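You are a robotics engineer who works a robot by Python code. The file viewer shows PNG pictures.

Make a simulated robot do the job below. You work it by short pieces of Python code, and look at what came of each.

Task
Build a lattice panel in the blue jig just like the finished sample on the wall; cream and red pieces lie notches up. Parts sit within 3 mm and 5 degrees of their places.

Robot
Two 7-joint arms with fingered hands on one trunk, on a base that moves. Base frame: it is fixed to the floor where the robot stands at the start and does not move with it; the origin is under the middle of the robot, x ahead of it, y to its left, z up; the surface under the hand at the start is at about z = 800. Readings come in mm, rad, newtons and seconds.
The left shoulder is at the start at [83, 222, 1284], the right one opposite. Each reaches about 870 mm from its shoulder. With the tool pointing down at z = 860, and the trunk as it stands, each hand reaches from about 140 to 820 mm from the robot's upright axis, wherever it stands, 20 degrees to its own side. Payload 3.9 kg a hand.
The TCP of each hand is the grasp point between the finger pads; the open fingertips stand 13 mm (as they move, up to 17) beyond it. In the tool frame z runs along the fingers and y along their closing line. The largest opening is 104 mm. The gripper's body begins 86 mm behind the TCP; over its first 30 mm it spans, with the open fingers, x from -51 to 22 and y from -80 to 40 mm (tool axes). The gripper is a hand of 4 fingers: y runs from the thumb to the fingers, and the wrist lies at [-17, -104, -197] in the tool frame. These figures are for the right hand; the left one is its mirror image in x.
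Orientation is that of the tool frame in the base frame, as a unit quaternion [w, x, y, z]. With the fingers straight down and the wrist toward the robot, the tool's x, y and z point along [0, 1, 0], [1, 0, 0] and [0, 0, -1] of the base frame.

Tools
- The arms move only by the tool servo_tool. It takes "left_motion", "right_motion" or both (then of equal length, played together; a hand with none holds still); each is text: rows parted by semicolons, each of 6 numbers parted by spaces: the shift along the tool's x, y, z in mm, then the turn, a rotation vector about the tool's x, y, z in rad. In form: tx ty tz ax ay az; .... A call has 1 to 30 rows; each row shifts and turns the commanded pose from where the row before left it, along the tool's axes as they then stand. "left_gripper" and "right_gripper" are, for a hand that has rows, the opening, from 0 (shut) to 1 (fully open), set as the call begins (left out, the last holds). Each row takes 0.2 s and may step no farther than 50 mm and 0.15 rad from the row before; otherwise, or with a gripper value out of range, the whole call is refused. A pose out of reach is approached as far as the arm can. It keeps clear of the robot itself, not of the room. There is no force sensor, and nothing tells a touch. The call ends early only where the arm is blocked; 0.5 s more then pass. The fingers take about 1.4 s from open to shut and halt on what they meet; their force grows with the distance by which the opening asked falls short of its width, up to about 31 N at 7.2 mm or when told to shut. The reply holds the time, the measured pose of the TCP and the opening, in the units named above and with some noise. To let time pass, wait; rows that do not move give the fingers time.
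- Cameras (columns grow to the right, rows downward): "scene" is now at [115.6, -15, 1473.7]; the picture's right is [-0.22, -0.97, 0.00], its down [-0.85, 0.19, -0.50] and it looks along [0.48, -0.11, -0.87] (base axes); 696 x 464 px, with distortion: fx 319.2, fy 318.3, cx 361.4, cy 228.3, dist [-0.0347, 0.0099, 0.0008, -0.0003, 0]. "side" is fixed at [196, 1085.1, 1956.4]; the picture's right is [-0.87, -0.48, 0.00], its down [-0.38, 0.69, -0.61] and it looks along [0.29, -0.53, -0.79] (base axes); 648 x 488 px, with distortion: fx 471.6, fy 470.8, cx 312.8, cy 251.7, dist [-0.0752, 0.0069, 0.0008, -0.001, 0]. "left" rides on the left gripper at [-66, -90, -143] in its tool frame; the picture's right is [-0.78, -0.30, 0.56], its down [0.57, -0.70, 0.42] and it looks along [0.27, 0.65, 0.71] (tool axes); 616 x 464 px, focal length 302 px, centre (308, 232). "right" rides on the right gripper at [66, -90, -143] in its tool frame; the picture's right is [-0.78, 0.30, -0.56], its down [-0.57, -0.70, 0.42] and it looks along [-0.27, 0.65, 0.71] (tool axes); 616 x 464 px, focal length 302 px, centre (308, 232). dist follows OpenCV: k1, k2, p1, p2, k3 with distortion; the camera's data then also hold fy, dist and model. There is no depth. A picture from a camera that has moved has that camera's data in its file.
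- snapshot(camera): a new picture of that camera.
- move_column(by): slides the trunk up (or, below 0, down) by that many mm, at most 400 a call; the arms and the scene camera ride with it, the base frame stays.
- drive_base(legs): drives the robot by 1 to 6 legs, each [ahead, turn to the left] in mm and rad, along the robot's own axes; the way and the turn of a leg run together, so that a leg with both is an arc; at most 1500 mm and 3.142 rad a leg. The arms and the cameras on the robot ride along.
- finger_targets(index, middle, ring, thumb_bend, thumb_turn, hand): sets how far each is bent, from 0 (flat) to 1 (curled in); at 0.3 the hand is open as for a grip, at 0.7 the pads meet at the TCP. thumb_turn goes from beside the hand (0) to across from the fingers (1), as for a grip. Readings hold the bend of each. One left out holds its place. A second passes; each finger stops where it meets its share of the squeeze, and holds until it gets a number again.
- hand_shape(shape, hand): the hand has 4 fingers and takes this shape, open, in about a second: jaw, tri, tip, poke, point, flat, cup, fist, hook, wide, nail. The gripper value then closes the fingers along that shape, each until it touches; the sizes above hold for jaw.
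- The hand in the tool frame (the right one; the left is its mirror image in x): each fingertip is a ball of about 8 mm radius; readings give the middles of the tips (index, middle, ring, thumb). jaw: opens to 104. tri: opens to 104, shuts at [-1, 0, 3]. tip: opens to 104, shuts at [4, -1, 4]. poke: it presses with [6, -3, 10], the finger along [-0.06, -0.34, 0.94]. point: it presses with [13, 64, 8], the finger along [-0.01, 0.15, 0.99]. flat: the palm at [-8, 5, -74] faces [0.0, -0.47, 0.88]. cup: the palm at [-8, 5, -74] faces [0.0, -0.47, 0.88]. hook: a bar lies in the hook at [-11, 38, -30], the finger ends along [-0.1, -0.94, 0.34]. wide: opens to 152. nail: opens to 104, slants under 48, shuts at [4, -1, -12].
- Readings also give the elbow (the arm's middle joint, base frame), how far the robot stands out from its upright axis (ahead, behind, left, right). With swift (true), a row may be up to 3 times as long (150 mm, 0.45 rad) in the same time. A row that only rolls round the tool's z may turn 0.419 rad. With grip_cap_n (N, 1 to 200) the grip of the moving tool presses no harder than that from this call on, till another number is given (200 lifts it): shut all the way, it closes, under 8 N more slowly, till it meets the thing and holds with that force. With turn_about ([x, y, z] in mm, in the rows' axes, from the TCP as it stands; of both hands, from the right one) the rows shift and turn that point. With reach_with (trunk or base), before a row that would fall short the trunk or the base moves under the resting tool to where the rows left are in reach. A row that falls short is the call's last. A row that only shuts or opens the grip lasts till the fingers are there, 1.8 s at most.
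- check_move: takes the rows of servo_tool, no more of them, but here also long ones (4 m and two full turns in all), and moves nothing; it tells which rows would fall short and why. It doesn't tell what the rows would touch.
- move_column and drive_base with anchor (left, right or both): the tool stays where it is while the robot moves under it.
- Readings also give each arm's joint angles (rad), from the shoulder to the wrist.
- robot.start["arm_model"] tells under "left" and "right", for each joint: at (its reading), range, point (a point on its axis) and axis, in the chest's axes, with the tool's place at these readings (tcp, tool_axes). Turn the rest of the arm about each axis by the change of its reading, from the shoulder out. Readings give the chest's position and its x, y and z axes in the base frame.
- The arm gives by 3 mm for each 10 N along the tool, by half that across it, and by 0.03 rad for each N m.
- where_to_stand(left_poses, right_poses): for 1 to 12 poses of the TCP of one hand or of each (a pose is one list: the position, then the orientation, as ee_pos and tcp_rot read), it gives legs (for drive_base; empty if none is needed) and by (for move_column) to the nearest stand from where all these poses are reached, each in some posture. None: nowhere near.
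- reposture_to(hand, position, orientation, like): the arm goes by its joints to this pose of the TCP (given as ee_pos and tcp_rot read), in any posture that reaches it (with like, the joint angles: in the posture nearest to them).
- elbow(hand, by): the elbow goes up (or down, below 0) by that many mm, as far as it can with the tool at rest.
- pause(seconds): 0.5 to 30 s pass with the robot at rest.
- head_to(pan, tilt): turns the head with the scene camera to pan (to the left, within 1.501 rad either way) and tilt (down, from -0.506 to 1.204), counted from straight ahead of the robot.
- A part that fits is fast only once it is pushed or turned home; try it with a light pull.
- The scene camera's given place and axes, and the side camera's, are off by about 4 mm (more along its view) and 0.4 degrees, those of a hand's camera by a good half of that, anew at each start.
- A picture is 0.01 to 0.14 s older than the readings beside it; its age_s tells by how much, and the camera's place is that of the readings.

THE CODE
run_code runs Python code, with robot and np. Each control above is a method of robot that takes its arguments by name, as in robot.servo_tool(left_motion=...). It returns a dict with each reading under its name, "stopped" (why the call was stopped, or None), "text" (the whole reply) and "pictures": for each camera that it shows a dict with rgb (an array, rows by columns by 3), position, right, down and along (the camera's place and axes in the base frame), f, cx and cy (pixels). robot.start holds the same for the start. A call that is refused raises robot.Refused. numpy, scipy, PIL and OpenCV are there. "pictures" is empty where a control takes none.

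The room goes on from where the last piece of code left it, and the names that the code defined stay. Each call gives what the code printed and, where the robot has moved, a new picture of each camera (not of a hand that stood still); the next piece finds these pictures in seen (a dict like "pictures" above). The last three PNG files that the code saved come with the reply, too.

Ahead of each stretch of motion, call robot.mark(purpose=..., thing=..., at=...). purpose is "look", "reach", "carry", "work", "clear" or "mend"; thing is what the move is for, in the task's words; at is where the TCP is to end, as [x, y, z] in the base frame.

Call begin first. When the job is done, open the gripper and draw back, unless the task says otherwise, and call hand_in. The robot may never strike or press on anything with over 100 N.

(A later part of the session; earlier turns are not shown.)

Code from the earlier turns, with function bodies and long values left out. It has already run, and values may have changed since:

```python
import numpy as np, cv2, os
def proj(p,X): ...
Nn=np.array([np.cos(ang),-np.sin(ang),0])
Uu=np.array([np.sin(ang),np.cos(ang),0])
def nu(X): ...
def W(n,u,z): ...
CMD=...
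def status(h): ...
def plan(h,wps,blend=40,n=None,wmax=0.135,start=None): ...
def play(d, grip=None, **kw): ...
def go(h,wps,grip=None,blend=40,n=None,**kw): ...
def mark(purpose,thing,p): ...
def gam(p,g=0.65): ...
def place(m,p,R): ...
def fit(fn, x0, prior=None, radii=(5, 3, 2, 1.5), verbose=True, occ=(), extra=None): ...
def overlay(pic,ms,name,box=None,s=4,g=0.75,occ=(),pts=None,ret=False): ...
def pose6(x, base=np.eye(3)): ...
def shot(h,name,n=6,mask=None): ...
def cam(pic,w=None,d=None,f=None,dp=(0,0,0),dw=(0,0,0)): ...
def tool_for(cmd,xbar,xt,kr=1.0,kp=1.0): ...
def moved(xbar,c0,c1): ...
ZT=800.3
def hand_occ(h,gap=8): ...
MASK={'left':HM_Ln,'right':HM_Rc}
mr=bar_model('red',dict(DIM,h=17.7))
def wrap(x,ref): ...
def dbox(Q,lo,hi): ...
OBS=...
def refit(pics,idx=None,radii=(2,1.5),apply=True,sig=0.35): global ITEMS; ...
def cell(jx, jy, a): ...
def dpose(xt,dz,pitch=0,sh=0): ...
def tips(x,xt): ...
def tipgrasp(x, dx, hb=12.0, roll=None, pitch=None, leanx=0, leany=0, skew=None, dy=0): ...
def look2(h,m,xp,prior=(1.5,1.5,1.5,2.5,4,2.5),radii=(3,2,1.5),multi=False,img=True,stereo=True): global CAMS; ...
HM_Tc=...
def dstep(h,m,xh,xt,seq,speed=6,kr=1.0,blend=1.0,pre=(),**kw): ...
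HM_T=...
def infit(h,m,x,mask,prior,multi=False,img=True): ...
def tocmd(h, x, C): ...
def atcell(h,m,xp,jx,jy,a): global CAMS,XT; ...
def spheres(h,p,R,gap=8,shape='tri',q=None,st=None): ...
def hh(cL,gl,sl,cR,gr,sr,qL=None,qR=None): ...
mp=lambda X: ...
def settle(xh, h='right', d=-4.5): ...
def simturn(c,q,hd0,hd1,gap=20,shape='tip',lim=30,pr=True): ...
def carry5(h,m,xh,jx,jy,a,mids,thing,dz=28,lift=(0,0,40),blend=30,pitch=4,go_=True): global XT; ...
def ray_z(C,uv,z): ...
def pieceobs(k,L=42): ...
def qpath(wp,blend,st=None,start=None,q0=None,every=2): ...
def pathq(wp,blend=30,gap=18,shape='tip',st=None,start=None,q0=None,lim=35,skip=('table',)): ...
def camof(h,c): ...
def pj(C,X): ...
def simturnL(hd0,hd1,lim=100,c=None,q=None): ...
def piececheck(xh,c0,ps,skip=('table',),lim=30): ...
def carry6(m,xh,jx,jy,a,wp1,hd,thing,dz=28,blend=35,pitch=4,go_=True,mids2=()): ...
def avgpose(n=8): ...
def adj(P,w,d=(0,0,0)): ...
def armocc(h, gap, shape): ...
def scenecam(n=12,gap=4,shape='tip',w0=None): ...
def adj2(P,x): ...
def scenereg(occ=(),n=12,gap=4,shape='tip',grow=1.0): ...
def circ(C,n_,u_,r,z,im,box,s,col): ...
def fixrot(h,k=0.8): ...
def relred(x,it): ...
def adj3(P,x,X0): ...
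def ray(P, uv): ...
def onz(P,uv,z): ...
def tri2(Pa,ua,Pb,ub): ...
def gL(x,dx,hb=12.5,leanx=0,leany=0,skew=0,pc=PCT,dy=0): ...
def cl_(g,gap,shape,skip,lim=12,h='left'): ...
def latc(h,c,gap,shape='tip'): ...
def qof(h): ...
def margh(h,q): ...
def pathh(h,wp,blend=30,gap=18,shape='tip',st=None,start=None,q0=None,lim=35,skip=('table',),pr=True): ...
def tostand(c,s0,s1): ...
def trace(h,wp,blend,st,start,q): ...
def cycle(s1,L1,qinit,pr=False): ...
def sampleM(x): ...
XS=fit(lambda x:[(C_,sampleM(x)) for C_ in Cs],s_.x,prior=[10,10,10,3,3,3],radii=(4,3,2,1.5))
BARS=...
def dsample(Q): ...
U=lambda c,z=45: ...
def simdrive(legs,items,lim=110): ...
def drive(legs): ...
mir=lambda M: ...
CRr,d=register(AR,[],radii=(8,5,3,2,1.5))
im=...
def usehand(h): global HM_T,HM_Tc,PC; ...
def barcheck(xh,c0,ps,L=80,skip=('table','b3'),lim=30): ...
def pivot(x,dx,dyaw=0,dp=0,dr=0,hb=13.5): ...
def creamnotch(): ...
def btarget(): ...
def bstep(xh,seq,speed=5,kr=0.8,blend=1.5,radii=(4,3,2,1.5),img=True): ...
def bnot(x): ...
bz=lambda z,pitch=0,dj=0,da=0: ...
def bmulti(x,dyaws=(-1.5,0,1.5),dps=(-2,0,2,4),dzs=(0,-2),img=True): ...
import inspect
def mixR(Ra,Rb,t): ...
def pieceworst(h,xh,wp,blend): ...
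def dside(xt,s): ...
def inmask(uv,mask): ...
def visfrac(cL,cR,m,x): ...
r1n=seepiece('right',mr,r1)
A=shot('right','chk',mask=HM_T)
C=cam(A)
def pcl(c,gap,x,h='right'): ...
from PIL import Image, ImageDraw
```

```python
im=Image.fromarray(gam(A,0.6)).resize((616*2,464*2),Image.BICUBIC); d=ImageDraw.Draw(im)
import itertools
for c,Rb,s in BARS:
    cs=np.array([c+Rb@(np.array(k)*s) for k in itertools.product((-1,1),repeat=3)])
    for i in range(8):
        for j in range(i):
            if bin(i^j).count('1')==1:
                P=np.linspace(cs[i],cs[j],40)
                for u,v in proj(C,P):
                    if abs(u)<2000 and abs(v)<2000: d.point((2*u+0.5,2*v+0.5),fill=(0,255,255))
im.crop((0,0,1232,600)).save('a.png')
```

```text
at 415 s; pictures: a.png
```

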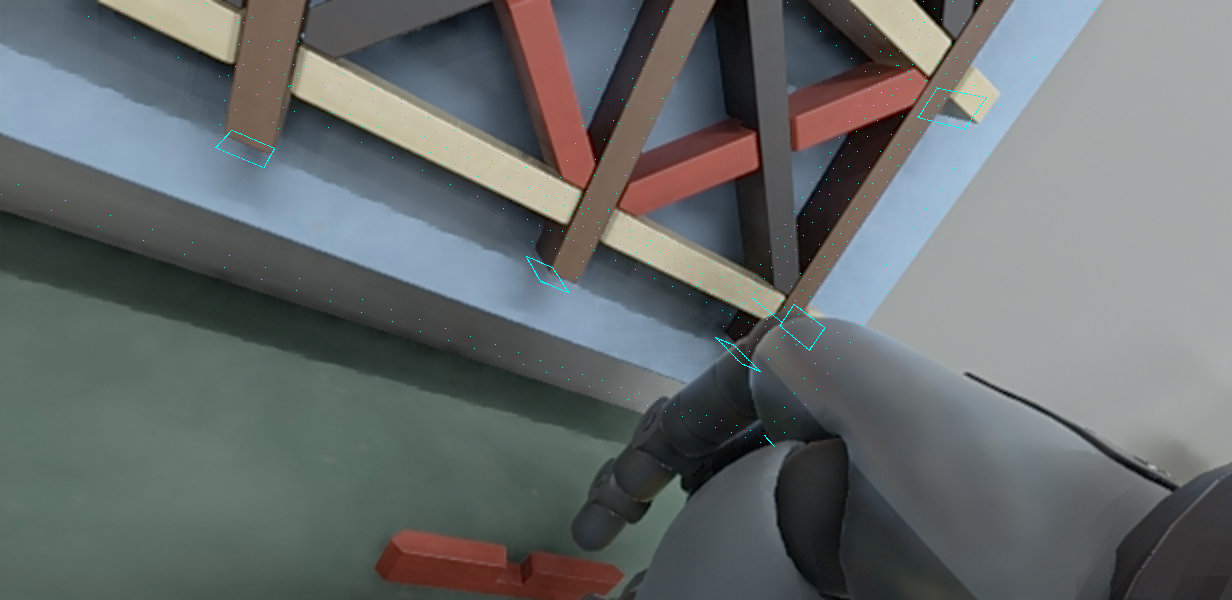

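```python
cands=[(k,v) for k,v in list(globals().items()) if isinstance(v,np.ndarray) and v.shape==(6,) and 650<v[0]<760 and 900<v[2]<1150]
print(cands); print(len(BARS),[(nu(c).round(1),s) for c,Rb,s in BARS[-3:]])
```

```text
[('XS', array([708.77631955, 313.00413562, 977.10927877,  89.44685138,
       -75.14474166,   0.09313102]))]
9 [(array([701.1, 415.1, 979.3]), array([ 4, 84,  9])), (array([700.1, 313.1, 979.4]), array([102,  68,   9])), (array([717.3, 312.9, 993.5]), array([150, 132,   4]))]
at 415 s; pictures: none, as the robot has not moved
```

```python
xs2=fit(lambda x:[(C,sampleM(x))],XS.copy(),prior=(3,3,3,0.5,0.5,0.5),radii=(7,5,3,2,1.5)); print(np.round(xs2-XS,2))
overlay(C,[sampleM(xs2)],'a.png',box=(0,0,616,260),s=2.4,g=0.6)
p0_,R0_=pose6(XS); p1_,R1_=pose6(xs2); D_=R1_@R0_.T
BARS0=list(BARS); BARS=[(p1_+D_@(c-p0_),D_@Rb,s) for c,Rb,s in BARS0]
g=tipgrasp(r1n,-12,13.4,leanx=-13)
for dn,dz in((-16,24),(-11,18),(-7,14),(-4.5,11),(-2.5,8),(-1.5,5),(-1,3),(-0.7,0)):
    c=(g[0]+W(dn,0,dz),g[1]); print('  ',dn,dz,cl_(c,14.2,'tip',('table',),lim=40,h='right').get('sample'),pcl(c,14.2,r1n))
```

```text
fit n [1625] rms 0.80 x [708.49, 312.0, 980.11, 89.65, -74.93, -0.09] sd [0.05, 0.01, 0.02, 0.03, 0.03, 0.01]
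[-0.28 -1.01  3.    0.2   0.21 -0.19]
overlay box (0, 0, 616, 260) scale 2.0
   -16 24 (18.9, 'index') ({'index': 14.0, 'thumb': 22.6}, 25.7)
   -11 18 (14.2, 'index') ({'index': 8.0, 'thumb': 15.3}, 19.7)
   -7 14 (10.4, 'index') ({'index': 4.8, 'thumb': 10.0}, 15.7)
   -4.5 11 (8.1, 'index') ({'index': 3.4, 'thumb': 6.7}, 12.7)
   -2.5 8 (6.9, 'index') ({'index': 2.9, 'thumb': 4.3}, 9.7)
   -1.5 5 (7.1, 'index') ({'index': 2.5, 'thumb': 3.2}, 6.7)
   -1 3 (7.7, 'index') ({'index': 2.6, 'thumb': 2.7}, 4.7)
   -0.7 0 (8.6, 'middle') ({'index': 2.9, 'thumb': 2.4}, 1.7)
at 415 s; pictures: a.png
```

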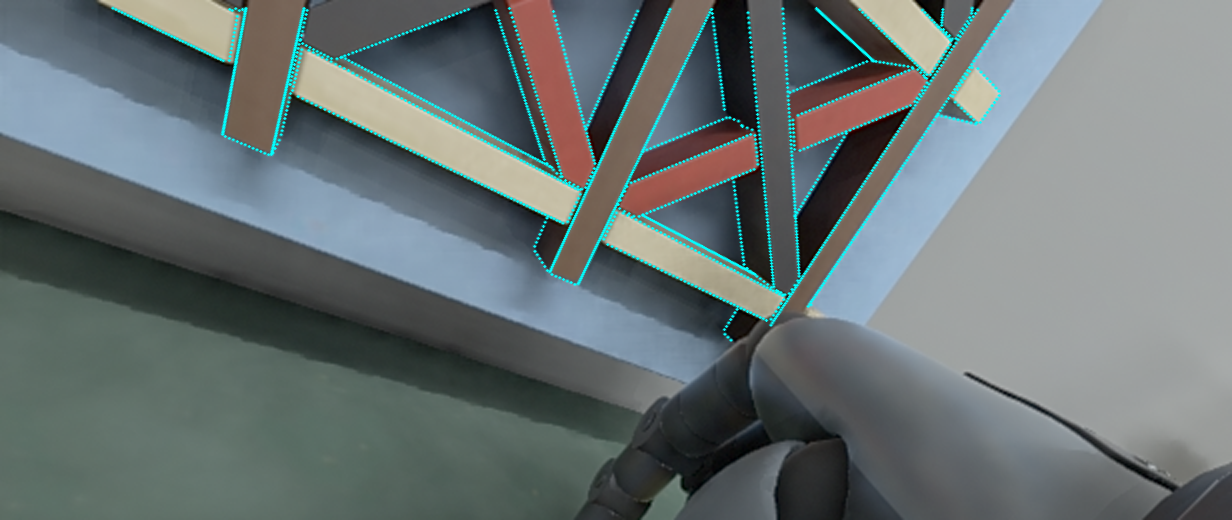

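```python
off=0.8*(CMD['right'][0]-C['tcp']); print(nu(off))
wp=[(g[0]+off+W(dn,0,dz),g[1],sp) for dn,dz,sp in((-6,15,10),(-2,8,6),(-0.5,0,6))]
go('right',wp,blend=3)
x1,pc,C=infit('right',mr,r1n,HM_T,[2,2,0.5,2,0.7,0.3]); print(np.round(x1-r1n,1))
```

```text
[0.4 0.  0.5]
right t 416.5 nu [641.  236.7 816.7] yaw -26.65 err [-0.5  0.8 -0.4] rot [0.21 0.06 0.4 ] gap 14.8 stopped None
   tips [[7.2, 15.4, 5.2], [-11.4, -3.6, -46.1], [-29.3, -6.7, -53.8], [0.0, -17.4, 3.1]] q [0.487, 0.77, -0.641, 0.942, 0.396, -0.419, 0.922] elbow [ 180.6  357.9 1099.3] chest [98.6, 769.0, 1275.2]
fit n [114] rms 0.39 x [643.46, 251.78, 799.78, 88.6, -0.29, 0.04] sd [0.17, 0.15, 0.28, 0.19, 0.22, 0.24]
 pinch at [-11.4   0.3  14.1] axis [ 0.908 -0.419  0.006] up [ 0.098  0.197 -0.975] score 0.73
overlay box (156, 216, 366, 360) scale 5.0
[ 0.4 -0.1 -0.3  0.  -0.3  0. ]
at 416 s; pictures: scene, right, side, a.png
```

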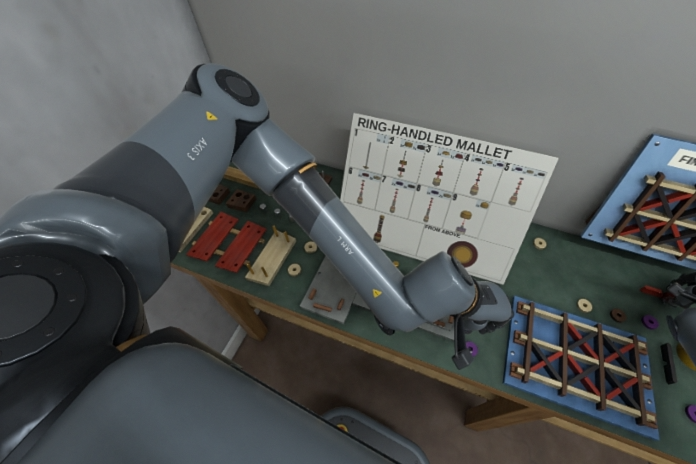

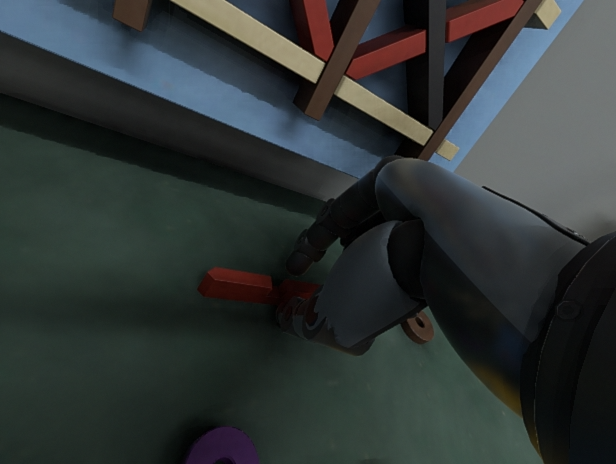

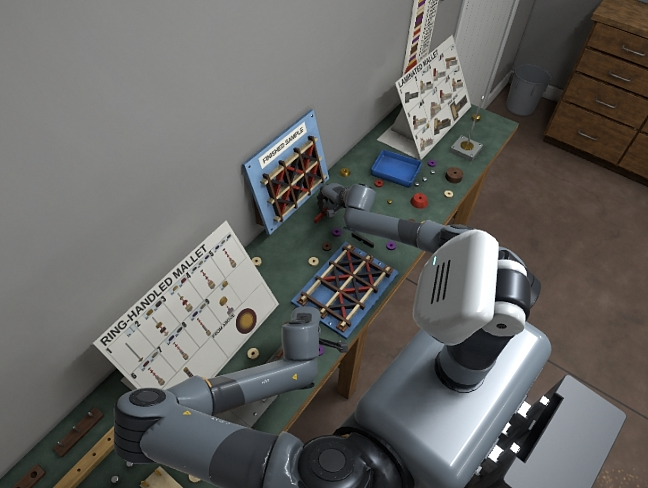

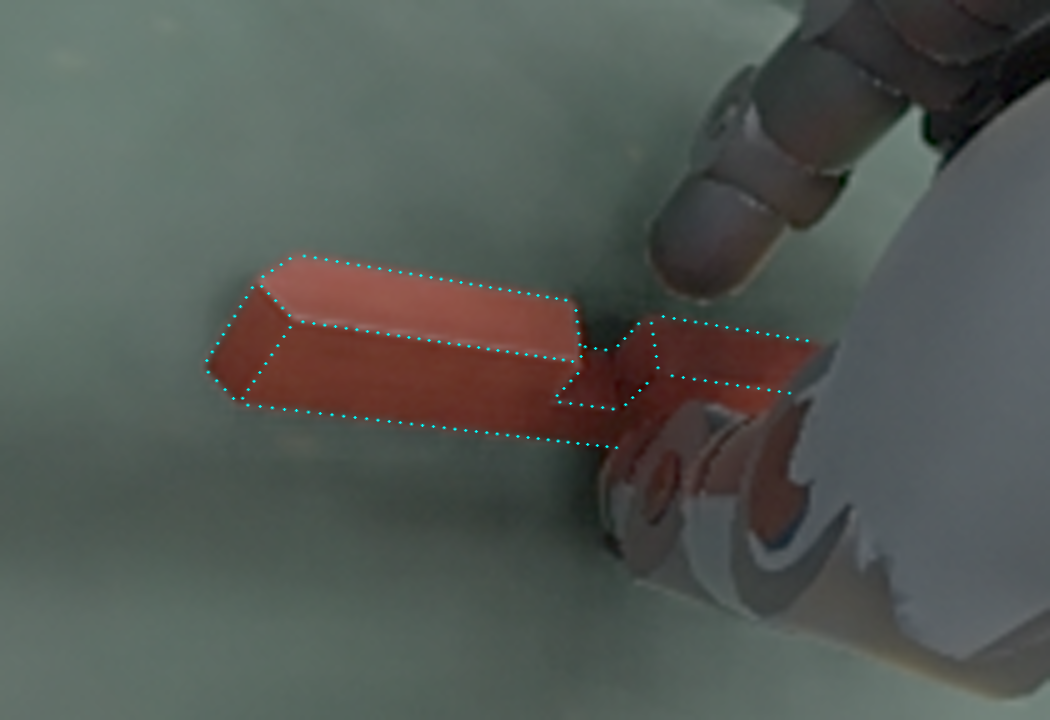

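```python
c=CMD['right']; c1=(c[0]+W(0,-1.0,-0.7),c[1])
play({'right':[c1,c1]},{'right':0},grip_cap_n=9); status('right')
x1[4]=x1[5]=0
x2,pc,C=infit('right',mr,x1,HM_Tc,[2,2,0.7,4,4,1.5],multi=True); xh=tocmd('right',x2,C); print(x2)
```

```text
right t 417.3 nu [640.8 236.2 816.9] yaw -26.65 err [-0.7  1.3  0.5] rot [0.21 0.06 0.4 ] gap 0.0 stopped None
   tips [[7.3, 6.0, 4.2], [-11.4, -3.6, -46.1], [-29.3, -6.7, -53.8], [-0.7, -11.7, 2.4]] q [0.489, 0.77, -0.642, 0.941, 0.398, -0.417, 0.92] elbow [ 180.6  357.9 1099.3] chest [99.0, 769.0, 1275.2]
   [ 0.74 94.55] [645.02 250.84 799.53  88.63  -4.14   0.28]
   [ 0.74 94.48] [645.01 250.86 799.55  88.65  -4.13   0.28]
   [ 0.74 94.47] [645.02 250.85 799.54  88.66  -4.14   0.24]
fit n [103] rms 0.39 x [645.08, 250.8, 799.42, 88.63, -4.11, 0.28] sd [0.21, 0.2, 0.34, 0.29, 0.24, 0.41]
 pinch at [-11.2   1.2  13.8] axis [ 0.909 -0.418  0.011] up [ 0.074  0.136 -0.988] score 0.75
overlay box (157, 215, 366, 357) scale 5.0
[645.08413445 250.79845224 799.42479747  88.63113306  -4.11247519
   0.28355179]
at 417 s; pictures: scene, right, side, a.png
```

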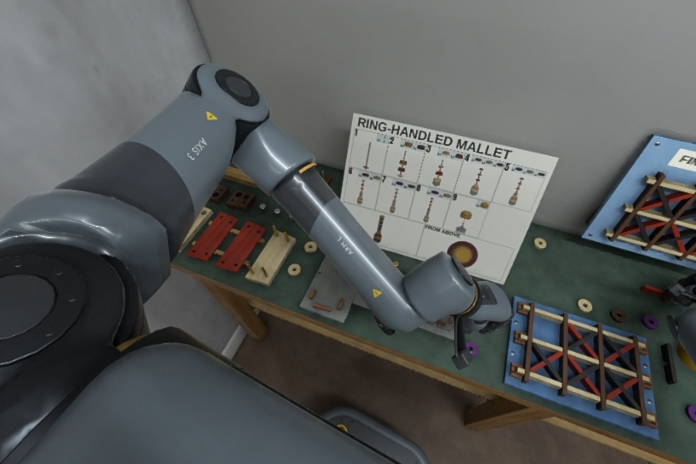

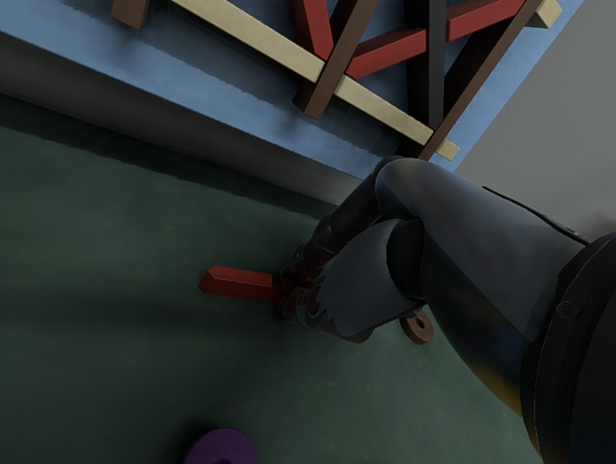

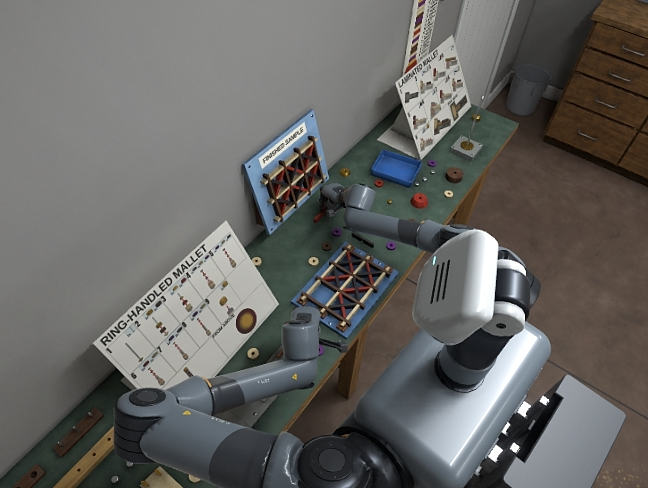

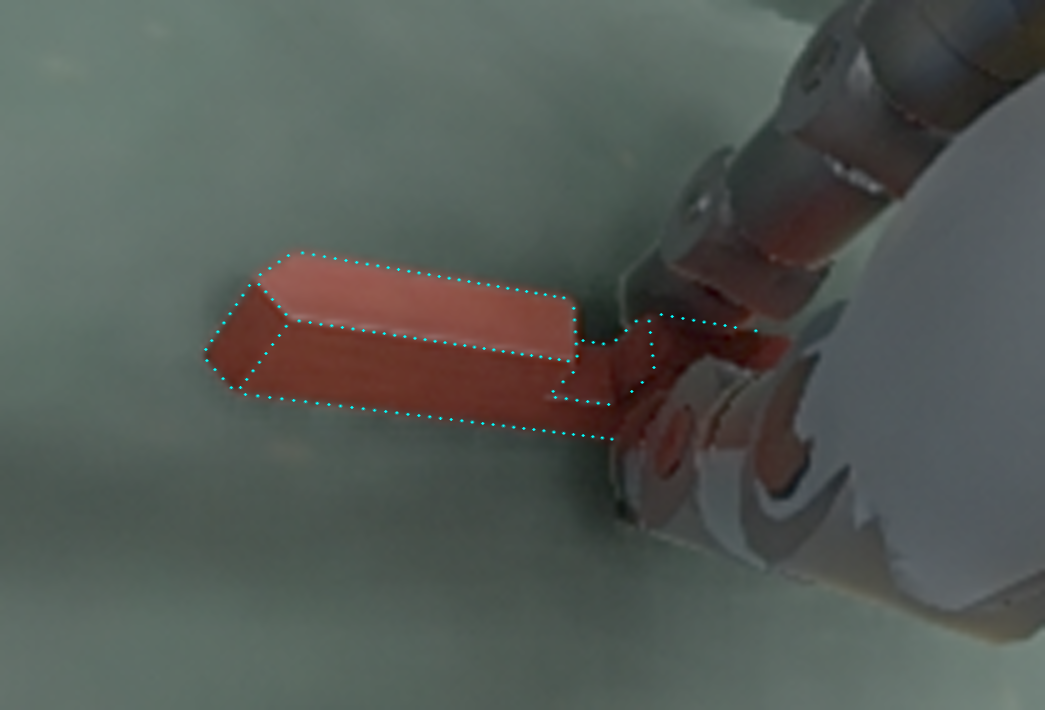

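```python
xs_=settle(xh,'right',-1.5); c0=CMD['right']
xt=dpose(cell(68,-34,45),28,4,-1); hov=tool_for(c0,xs_,xt)
mids=[(W(575,280,875),mixR(c0[1],hov[1],0.1),35),(W(490,440,885),mixR(c0[1],hov[1],0.8),45)]
carry5('right',mr,xs_,68,-34,45,mids,'red piece',lift=(-20,0,20),blend=20,go_=False)
wp=[(c0[0]+W(-20,0,20),c0[1],15)]+mids+[(hov[0]+[0,0,14],hov[1],40),(hov[0],hov[1],15)]
pathh('right',wp,blend=20,gap=1,lim=40)
print([hh(CMD['left'],11,'tip',c,1,'tip')[0] for c in plan('right',wp,20)])
```

```text
cell 68 -34 diag 85.15 vs nominal [ 0.36 -0.15 -0.42]
cell 68 -34 diag 85.15 vs nominal [ 0.36 -0.15 -0.42]
hover [464.8 495.7 858.3] 21
12 rows; end q [ 0.05  1.19 -0.77  2.04  0.32 -0.46  0.72] e 0.2 {'sample': (10.4, 'index', [636.0, 235.0, 821.0])}
 piece {}
12 every row is in reach
   12 rows q [ 0.05  1.19 -0.77  2.04  0.32 -0.46  0.72] marg 0.45 dq 0.18 e 0.2 |q6|min 0.44 elbow [  50.  284. 1151.] {'sample': (10.4, 'index')}
[302.8, 296.7, 277.1, 252.8, 223.6, 193.5, 167.3, 145.3, 127.0, 109.5, 98.3, 97.3]
at 417 s; pictures: scene, side
```

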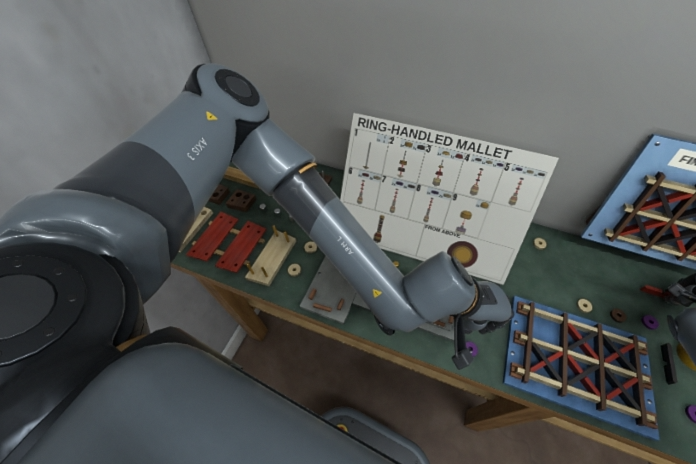

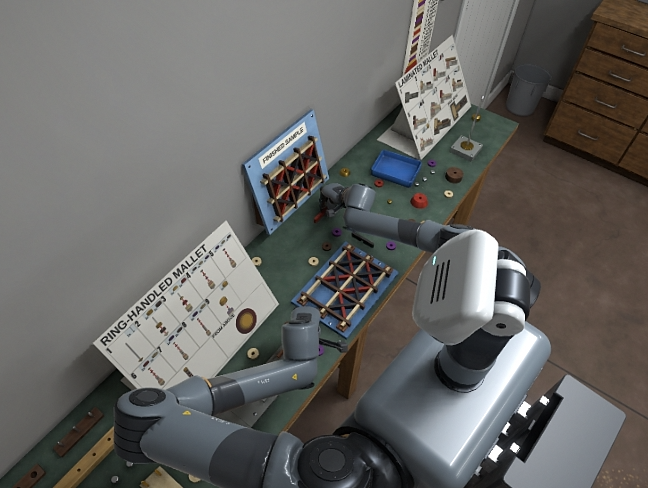

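```python
mark('carry','red piece',hov[0]-[0,0,18])
wp=[(c0[0]+W(-2,0,5),c0[1],8),(c0[0]+W(-20,0,22),c0[1],15)]+mids+[(hov[0]+[0,0,14],hov[1],40),(hov[0],hov[1],15)]
go('right',wp,blend=20)
MASK['right']=HM_Tc
xp=wrap(moved(xs_,c0,CMD['right']),xt)
x=look2('right',mr,xp,multi=True); XT=cell(68,-34,45); tips(x,XT)
```

```text
right t 420.2 nu [465.  496.1 857.8] yaw 21.07 err [ 0.2  0.4 -0.5] rot [ 0.26 -0.16  0.26] gap 0.7 stopped None
   tips [[6.7, 7.5, 5.7], [-10.3, -2.8, -58.3], [-29.9, -4.3, -63.9], [-1.2, -10.1, 2.9]] q [0.056, 1.19, -0.775, 2.032, 0.318, -0.443, 0.724] elbow [  49.3  279.7 1156. ] chest [99.5, 769.0, 1280.1]
 reg right [-0.2 -0.3  0.7] [-0.01  0.07  0.07]
 reg left [-1.2  0.5  1. ] [ 0.04 -0.02  0.05]
   [  0.64 106.03] [457.69 506.41 841.37 139.68  -2.95   5.32]
   [  0.64 106.07] [457.32 506.54 841.7  139.97  -3.06   4.84]
   [  0.64 104.87] [458.57 506.17 840.52 139.1   -2.71   6.3 ]
fit n [107, 44] rms 0.79 x [455.72, 507.14, 842.99, 141.12, -3.54, 2.85] sd [0.13, 0.1, 0.17, 0.14, 0.19, 0.29]
 in tool [13.8 -6.9 15. ] axis [ 0.865 -0.501 -0.025] up [ 0.025  0.092 -0.995] pinch at [-11.1   1.4  11.9] score 0.75
overlay box (163, 235, 372, 336) scale 5.0
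overlay box (246, 101, 367, 214) scale 7.0
cell 68 -34 diag 85.15 vs nominal [ 0.36 -0.15 -0.42]
  tip +1: out -0.93 side 5.41 height 28.6;  tip -1: out 0.23 side -4.62 height 32.8;  roll -3.5
at 420 s; pictures: scene, right, side, a.png, b.png
```

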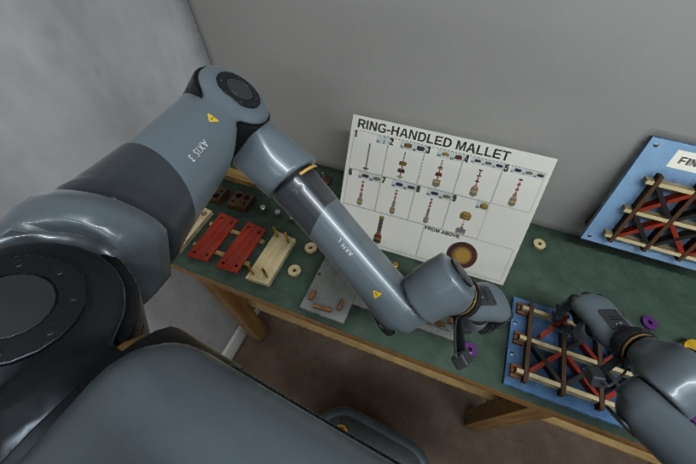

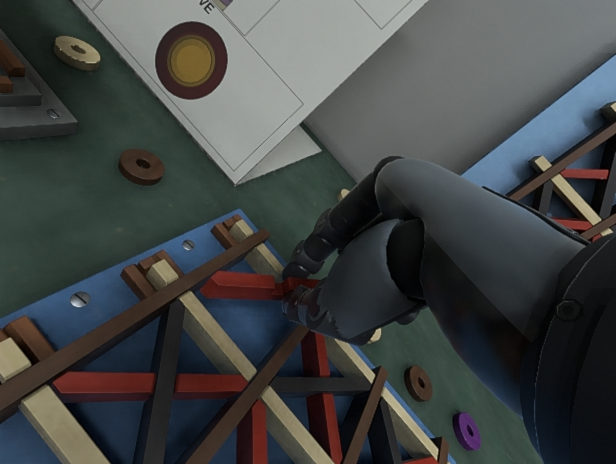

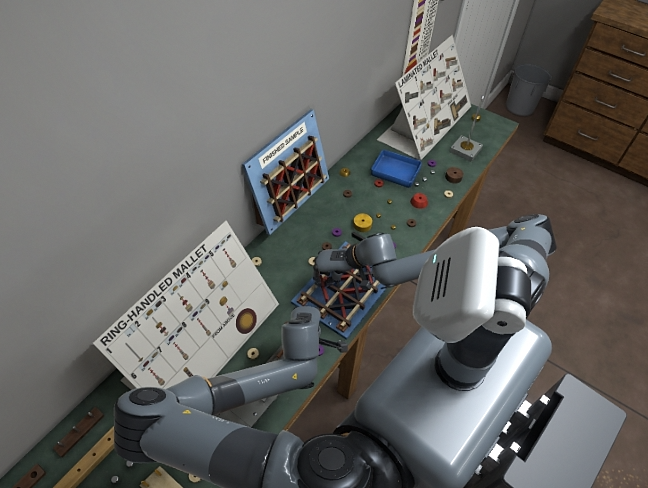

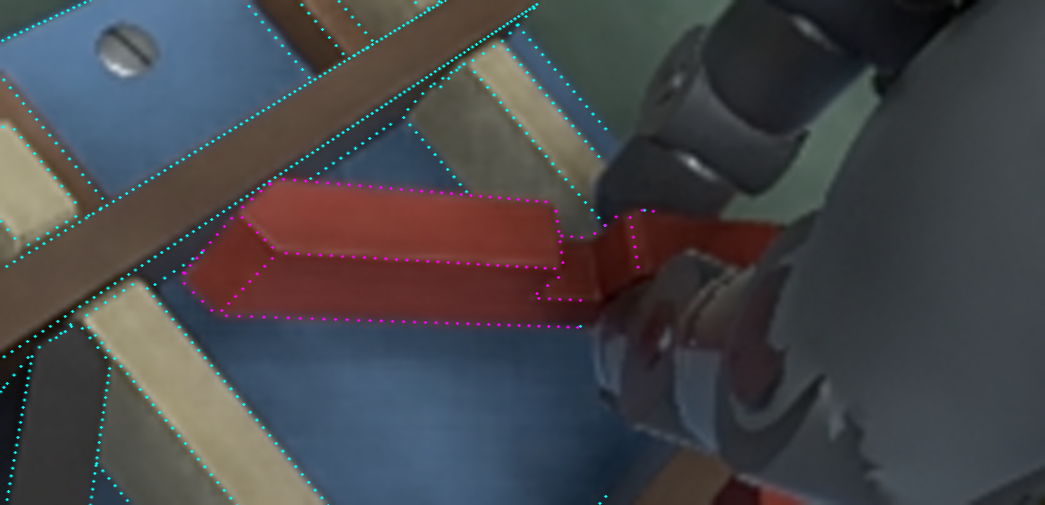

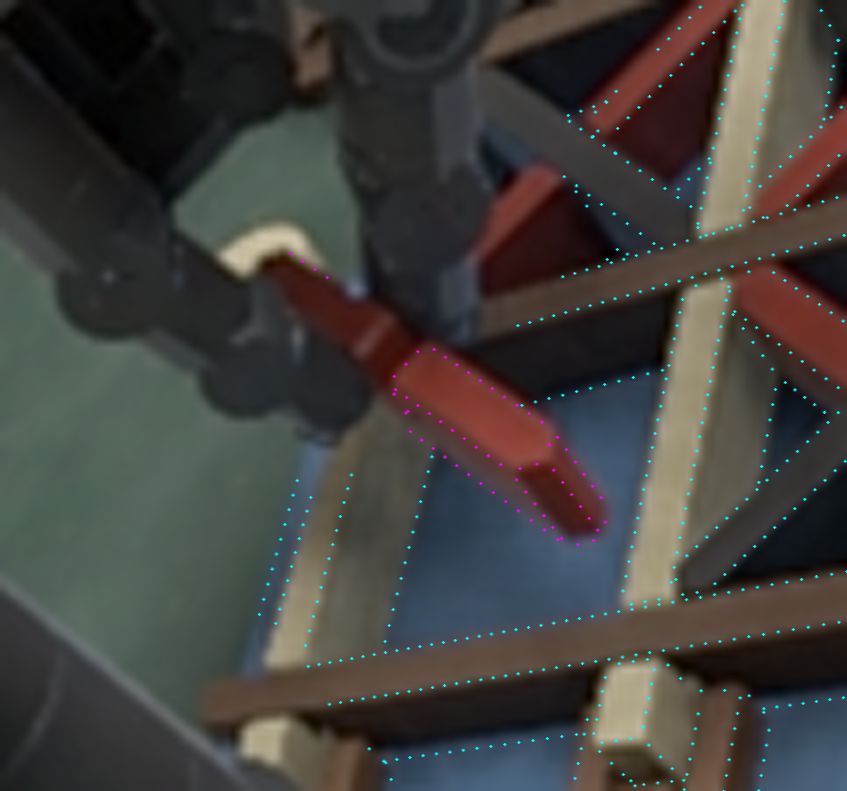

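```python
A,B=CAMS[0][0]['src'],CAMS[1][0]['src']; hb=place(mr,*pose6(x))[1]
refit([(A,hb),(B,hb+CAMS[1][1]+hand_occ('right'))],idx=[0,1,2,3,14,15],sig=0.4)
XT=cell(68,-34,45); print(XT)
for i in range(2): x=look2('right',mr,x,radii=(3,2,1.5),img=(i==1)); tips(x,XT)
```

```text
reg right [-0.2 -0.3  0.7] [-0.01  0.07  0.07]
 reg left [-1.2  0.5  1. ] [ 0.04 -0.02  0.05]
0 [  0.31 -67.86   0.  ]
1 [ 0.44 -0.36  0.15]
2 [-0.03 68.37  0.14]
3 [33.63 -0.26 90.07]
14 [102.69   0.32  90.05]
15 [68.1  33.89 45.41]
cell 68 -34 diag 85.39 vs nominal [-0.02  0.2  -0.59]
[455.21963466 508.17978151 812.3        134.04461187   0.
   0.        ]
 reg right [-0.7 -0.7  0.8] [0.06 0.05 0.16]
 reg left [-1.2  0.6  0.5] [-0.   -0.01  0.07]
fit n [113, 55] rms 0.64 x [455.14, 507.21, 843.1, 141.33, -3.73, 2.49] sd [0.09, 0.09, 0.13, 0.13, 0.18, 0.26]
 in tool [14.3 -6.8 15. ] axis [ 0.864 -0.503 -0.031] up [ 0.018  0.092 -0.996] pinch at [-11.4   1.7  11.9] score 0.81
  tip +1: out -1.02 side 6.02 height 29.0;  tip -1: out 0.27 side -4.56 height 32.6;  roll -3.7
 reg right [-0.7 -0.7  0.8] [0.06 0.05 0.16]
 reg left [-1.2  0.6  0.5] [-0.   -0.01  0.07]
fit n [113, 55] rms 0.64 x [455.14, 507.23, 843.09, 141.34, -3.76, 2.46] sd [0.09, 0.09, 0.13, 0.13, 0.18, 0.26]
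 in tool [14.3 -6.8 15. ] axis [ 0.864 -0.503 -0.032] up [ 0.017  0.092 -0.996] pinch at [-11.4   1.7  11.9] score 0.81
overlay box (163, 235, 372, 336) scale 5.0
overlay box (246, 101, 367, 213) scale 7.0
  tip +1: out -1.00 side 6.02 height 29.0;  tip -1: out 0.25 side -4.58 height 32.6;  roll -3.8
at 420 s; pictures: a.png, b.png
```

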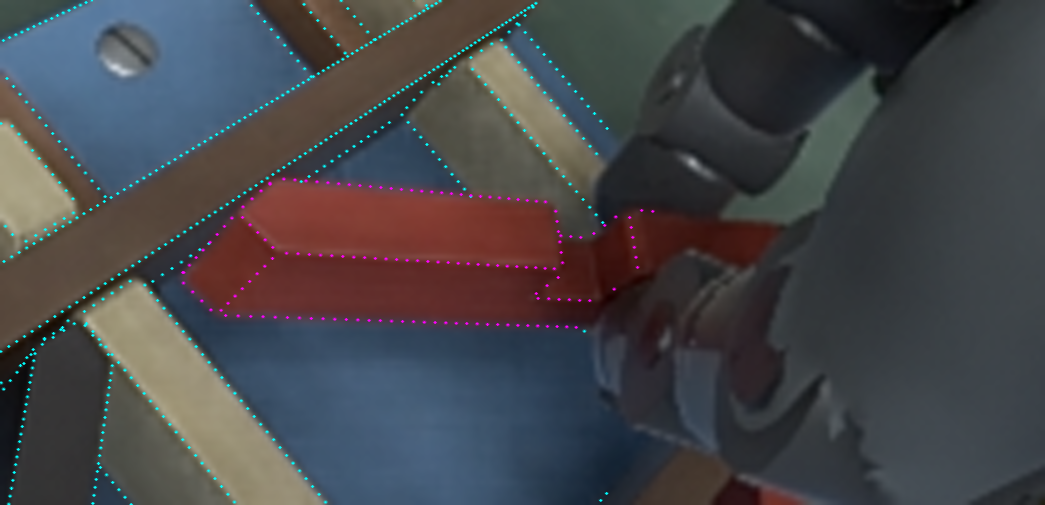

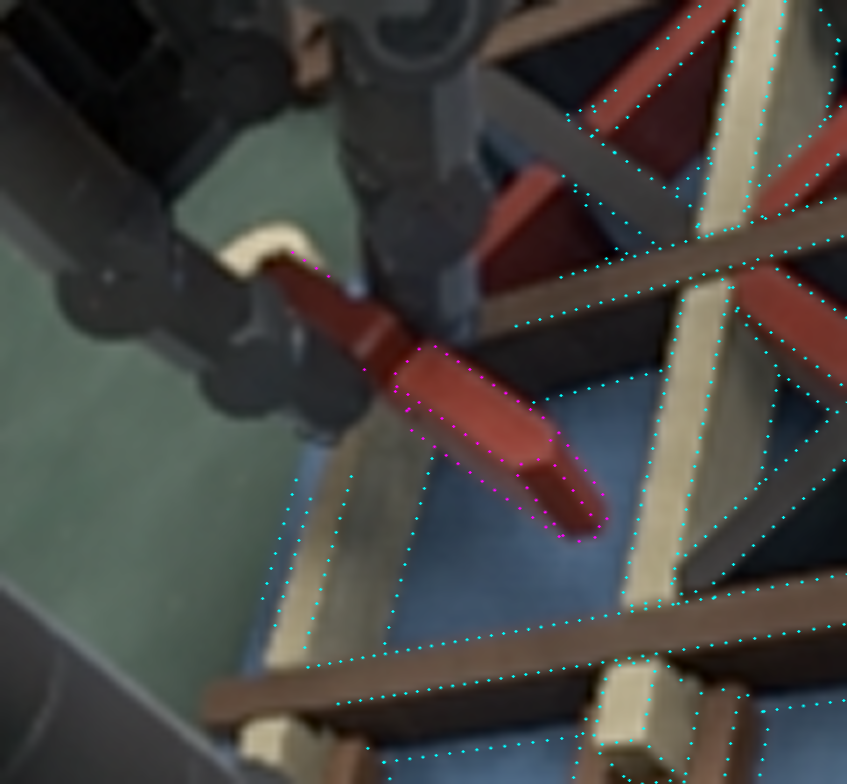

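```python
xh=x
for z in (15,12,10):
    c=tool_for(CMD['right'],xh,dpose(XT,z,0,0)); print(z,latc('right',c,1),latc('right',c,11),cl_(c,1,'tip',('table',),lim=40,h='right'))
xh=dstep('right',mr,xh,XT,[(24.5,4,-1.2),(19.0,4,-1.2)],speed=4)
```

```text
15 {'index': 8.2, 'middle': 33.9, 'thumb': 8.9} {'index': 4.9, 'middle': 33.9, 'thumb': 7.8} {}
12 {'index': 6.9, 'middle': 30.9, 'thumb': 7.7} {'index': 3.1, 'middle': 30.9, 'thumb': 6.6} {}
10 {'index': 6.3, 'middle': 28.9, 'thumb': 7.2} {'index': 2.2, 'middle': 28.9, 'thumb': 6.0} {}
right t 421.4 nu [464.1 494.5 846.8] yaw 14.01 err [-0.4 -1.1 -0.2] rot [ 0.32 -0.1   0.24] gap 0.7 stopped None
   tips [[6.7, 7.5, 5.7], [-10.3, -2.8, -58.3], [-29.9, -4.3, -63.9], [-1.2, -10.1, 2.9]] q [0.01, 1.07, -0.737, 2.026, 0.162, -0.634, 0.813] elbow [  43.8  300.6 1122.7] chest [99.5, 769.2, 1280.1]
 reg right [-1.1 -0.7  0.8] [0.05 0.08 0.08]
 reg left [-1.1  0.5  0.5] [-0.   -0.    0.06]
fit n [109, 44] rms 0.60 x [455.69, 506.19, 831.05, 133.64, 0.26, 4.45] sd [0.11, 0.09, 0.17, 0.12, 0.18, 0.26]
 in tool [13.9 -6.7 15.1] axis [ 0.867 -0.499 -0.022] up [ 0.029  0.094 -0.995] pinch at [-11.1   1.5  11.9] score 0.81
overlay box (163, 235, 372, 336) scale 5.0
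overlay box (254, 104, 370, 223) scale 7.0
  tip +1: out -1.89 side 0.76 height 15.5;  tip -1: out 1.63 side 1.35 height 22.0;  roll 0.3
at 421 s; pictures: scene, right, side, a.png, b.png
```

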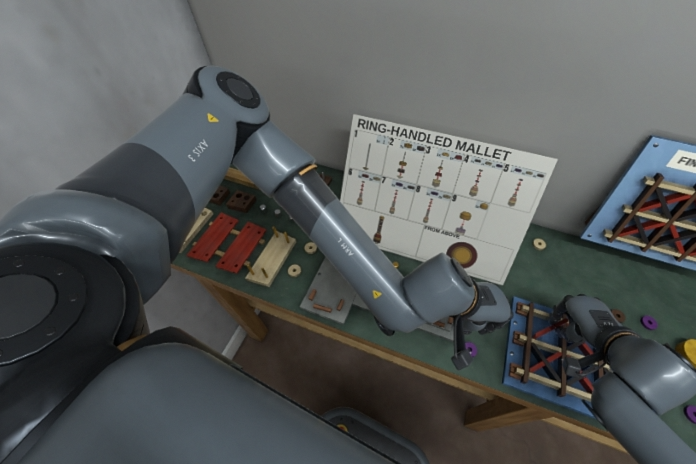

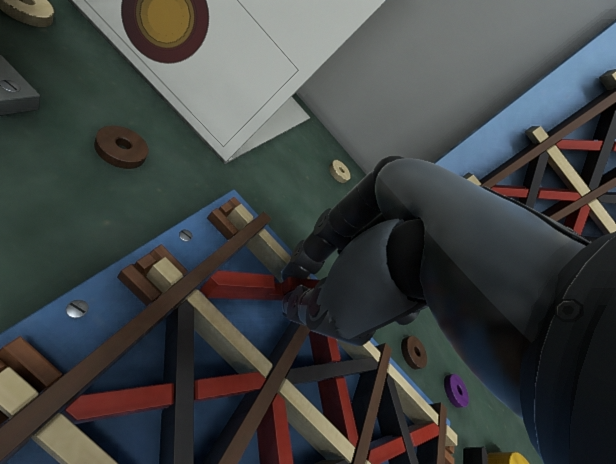

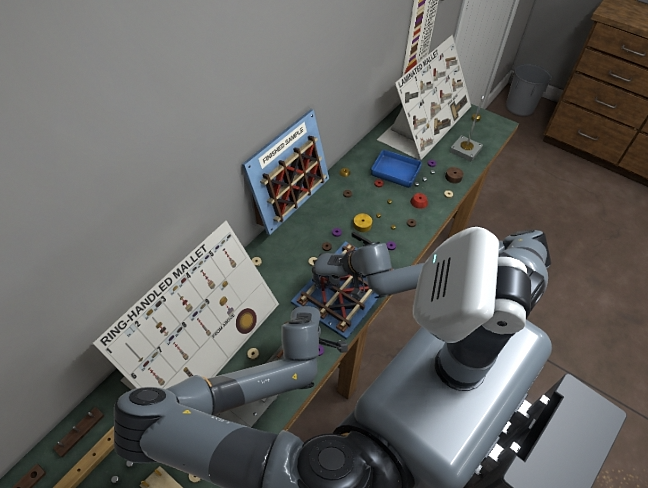

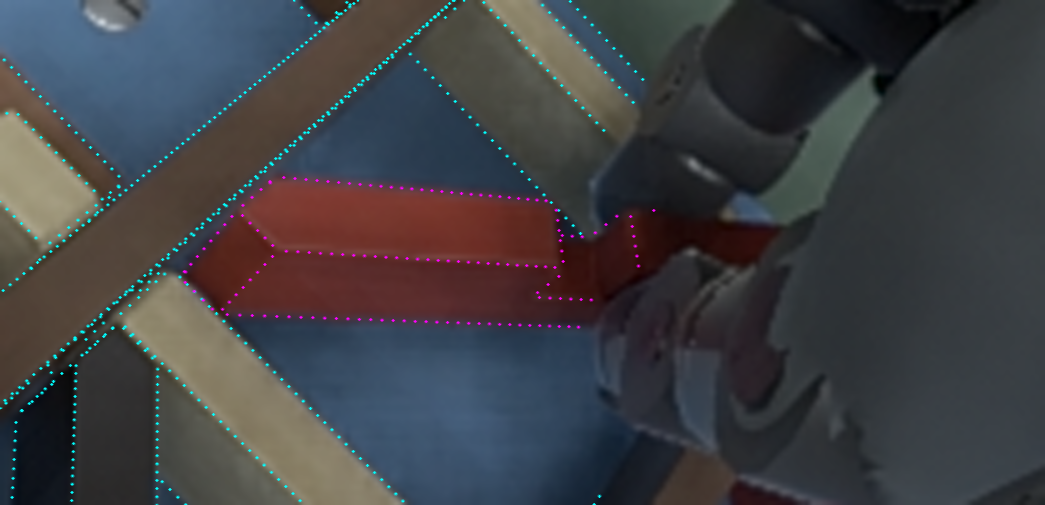

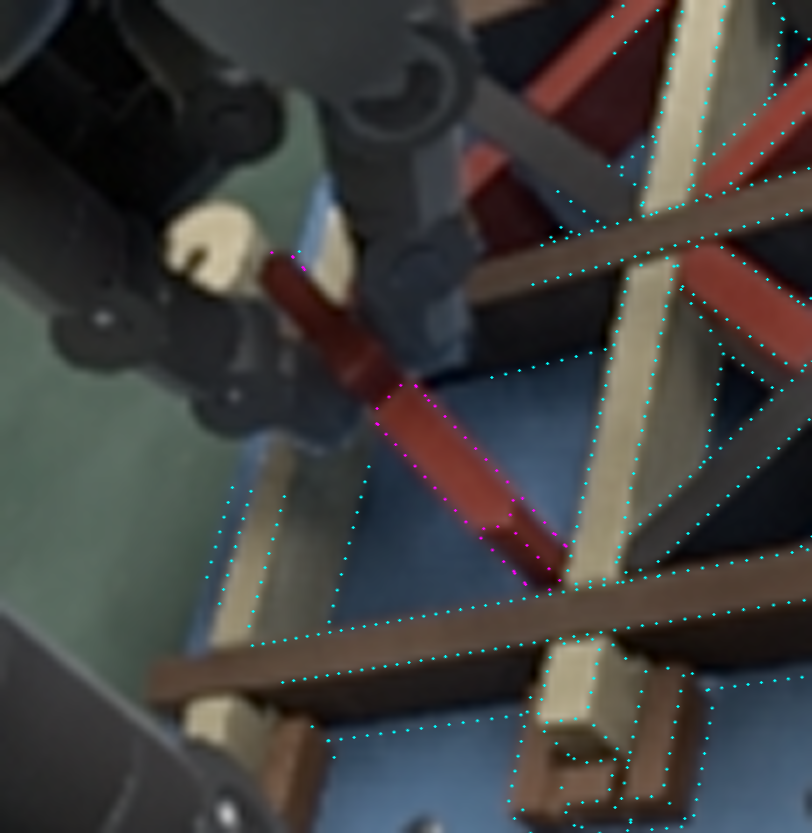

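```python
xh=dstep('right',mr,xh,dside(XT,0.1),[(18.5,4,0.4),(17.2,2.6,0.4)],speed=2.5); tips(xh,XT)
```

```text
right t 422.3 nu [463.2 497.3 844.9] yaw 14.14 err [-0.9 -0.1 -0.1] rot [0.3  0.17 0.14] gap 0.7 stopped None
   tips [[7.8, 6.8, 3.9], [-10.3, -2.8, -58.3], [-29.9, -4.3, -63.9], [0.1, -10.1, 3.1]] q [0.033, 1.086, -0.75, 2.025, 0.225, -0.623, 0.799] elbow [  47.8  302.2 1125.7] chest [99.6, 768.9, 1280.1]
 reg right [-0.5 -1.4  0.8] [0.07 0.08 0.15]
 reg left [-1.1  0.5  0.7] [ 0.03 -0.02  0.06]
fit n [105, 40] rms 0.61 x [454.46, 508.75, 829.58, 133.29, -0.28, 3.12] sd [0.13, 0.1, 0.17, 0.13, 0.2, 0.27]
 in tool [14.4 -6.9 15.3] axis [ 0.872 -0.49  -0.007] up [ 0.036  0.078 -0.996] pinch at [-11.9   1.4  12. ] score 0.80
overlay box (162, 235, 372, 337) scale 5.0
overlay box (256, 107, 371, 226) scale 7.0
  tip +1: out 0.87 side -0.50 height 15.0;  tip -1: out -1.00 side 0.60 height 19.6;  roll -0.3
  tip +1: out 0.87 side -0.40 height 15.0;  tip -1: out -1.00 side 0.70 height 19.6;  roll -0.3
at 422 s; pictures: scene, side, a.png, b.png
```

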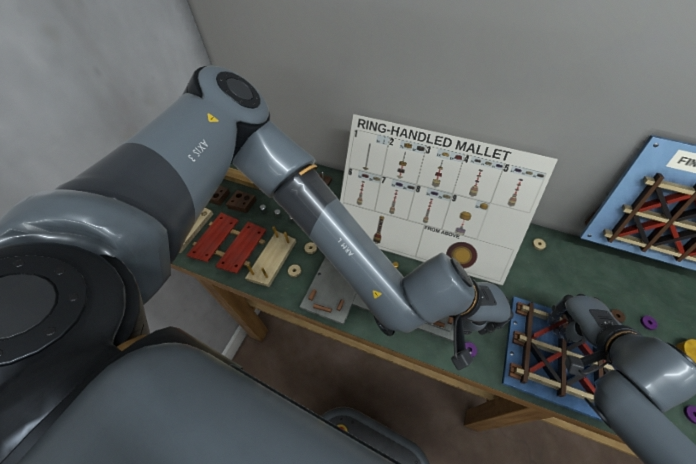

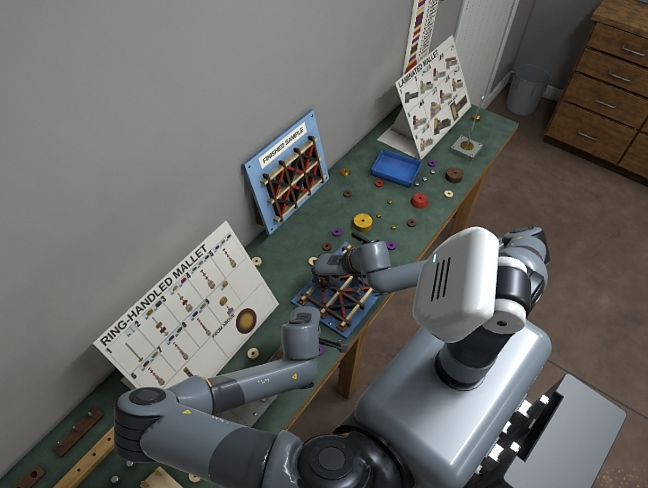

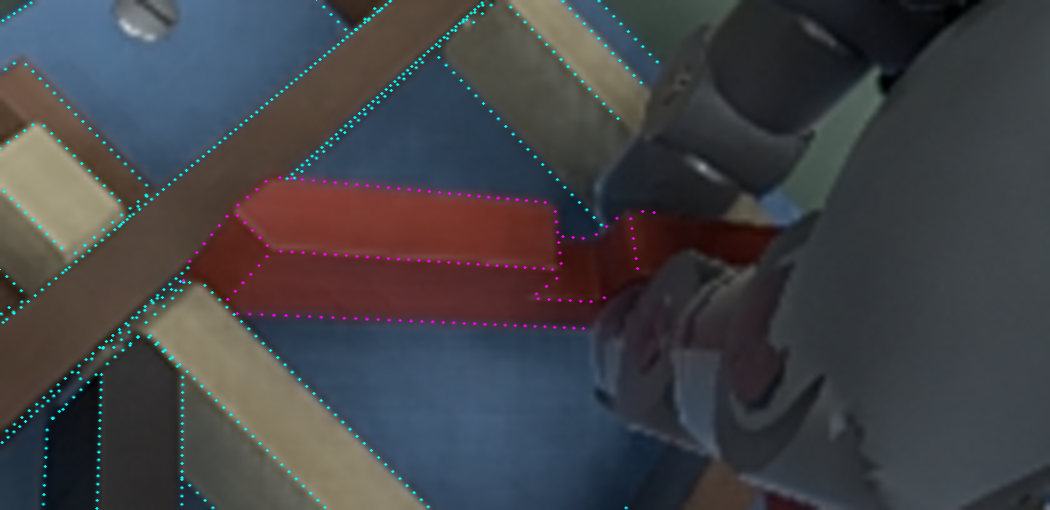

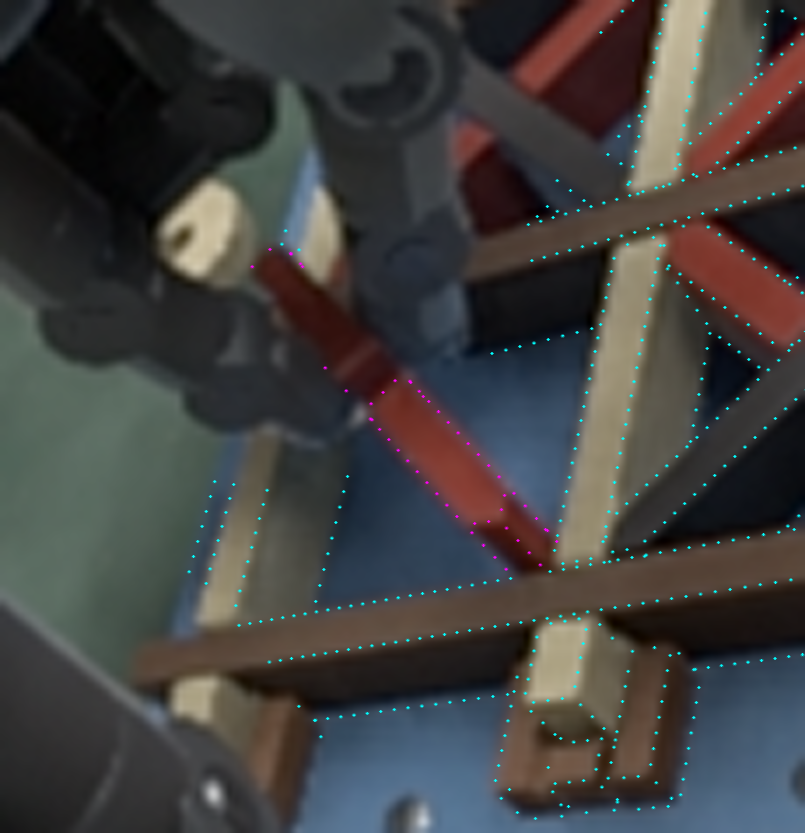

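```python
xh=dstep('right',mr,xh,XT,[(15,0.6,0.6),(10.5,0,0.3)],speed=2.5)
```

```text
right t 423.4 nu [463.5 496.1 837.9] yaw 14.51 err [-1.9 -0.6  0.5] rot [ 0.17 -0.07 -0.01] gap 0.7 stopped None
   tips [[7.8, 6.8, 3.9], [-10.3, -2.8, -58.3], [-29.9, -4.3, -63.9], [0.1, -10.1, 3.1]] q [0.075, 1.105, -0.78, 1.997, 0.326, -0.595, 0.768] elbow [  57.6  295.7 1131.7] chest [99.6, 769.0, 1280.1]
 reg right [-0.6 -1.   1. ] [0.18 0.07 0.08]
 reg left [-1.3  0.5  0.8] [ 0.03 -0.02  0.06]
fit n [106, 39] rms 0.66 x [454.29, 509.2, 823.68, 133.81, -0.49, -2.86] sd [0.12, 0.1, 0.17, 0.14, 0.2, 0.27]
 in tool [15.3 -7.2 14.5] axis [ 0.874 -0.481 -0.062] up [-0.017  0.098 -0.995] pinch at [-12.1   1.4  12. ] score 0.79
overlay box (163, 233, 371, 338) scale 5.0
overlay box (260, 112, 372, 227) scale 7.0
  tip +1: out 1.33 side -0.21 height 13.5;  tip -1: out -1.43 side 0.13 height 9.3;  roll -0.5
at 423 s; pictures: scene, right, side, a.png, b.png
```

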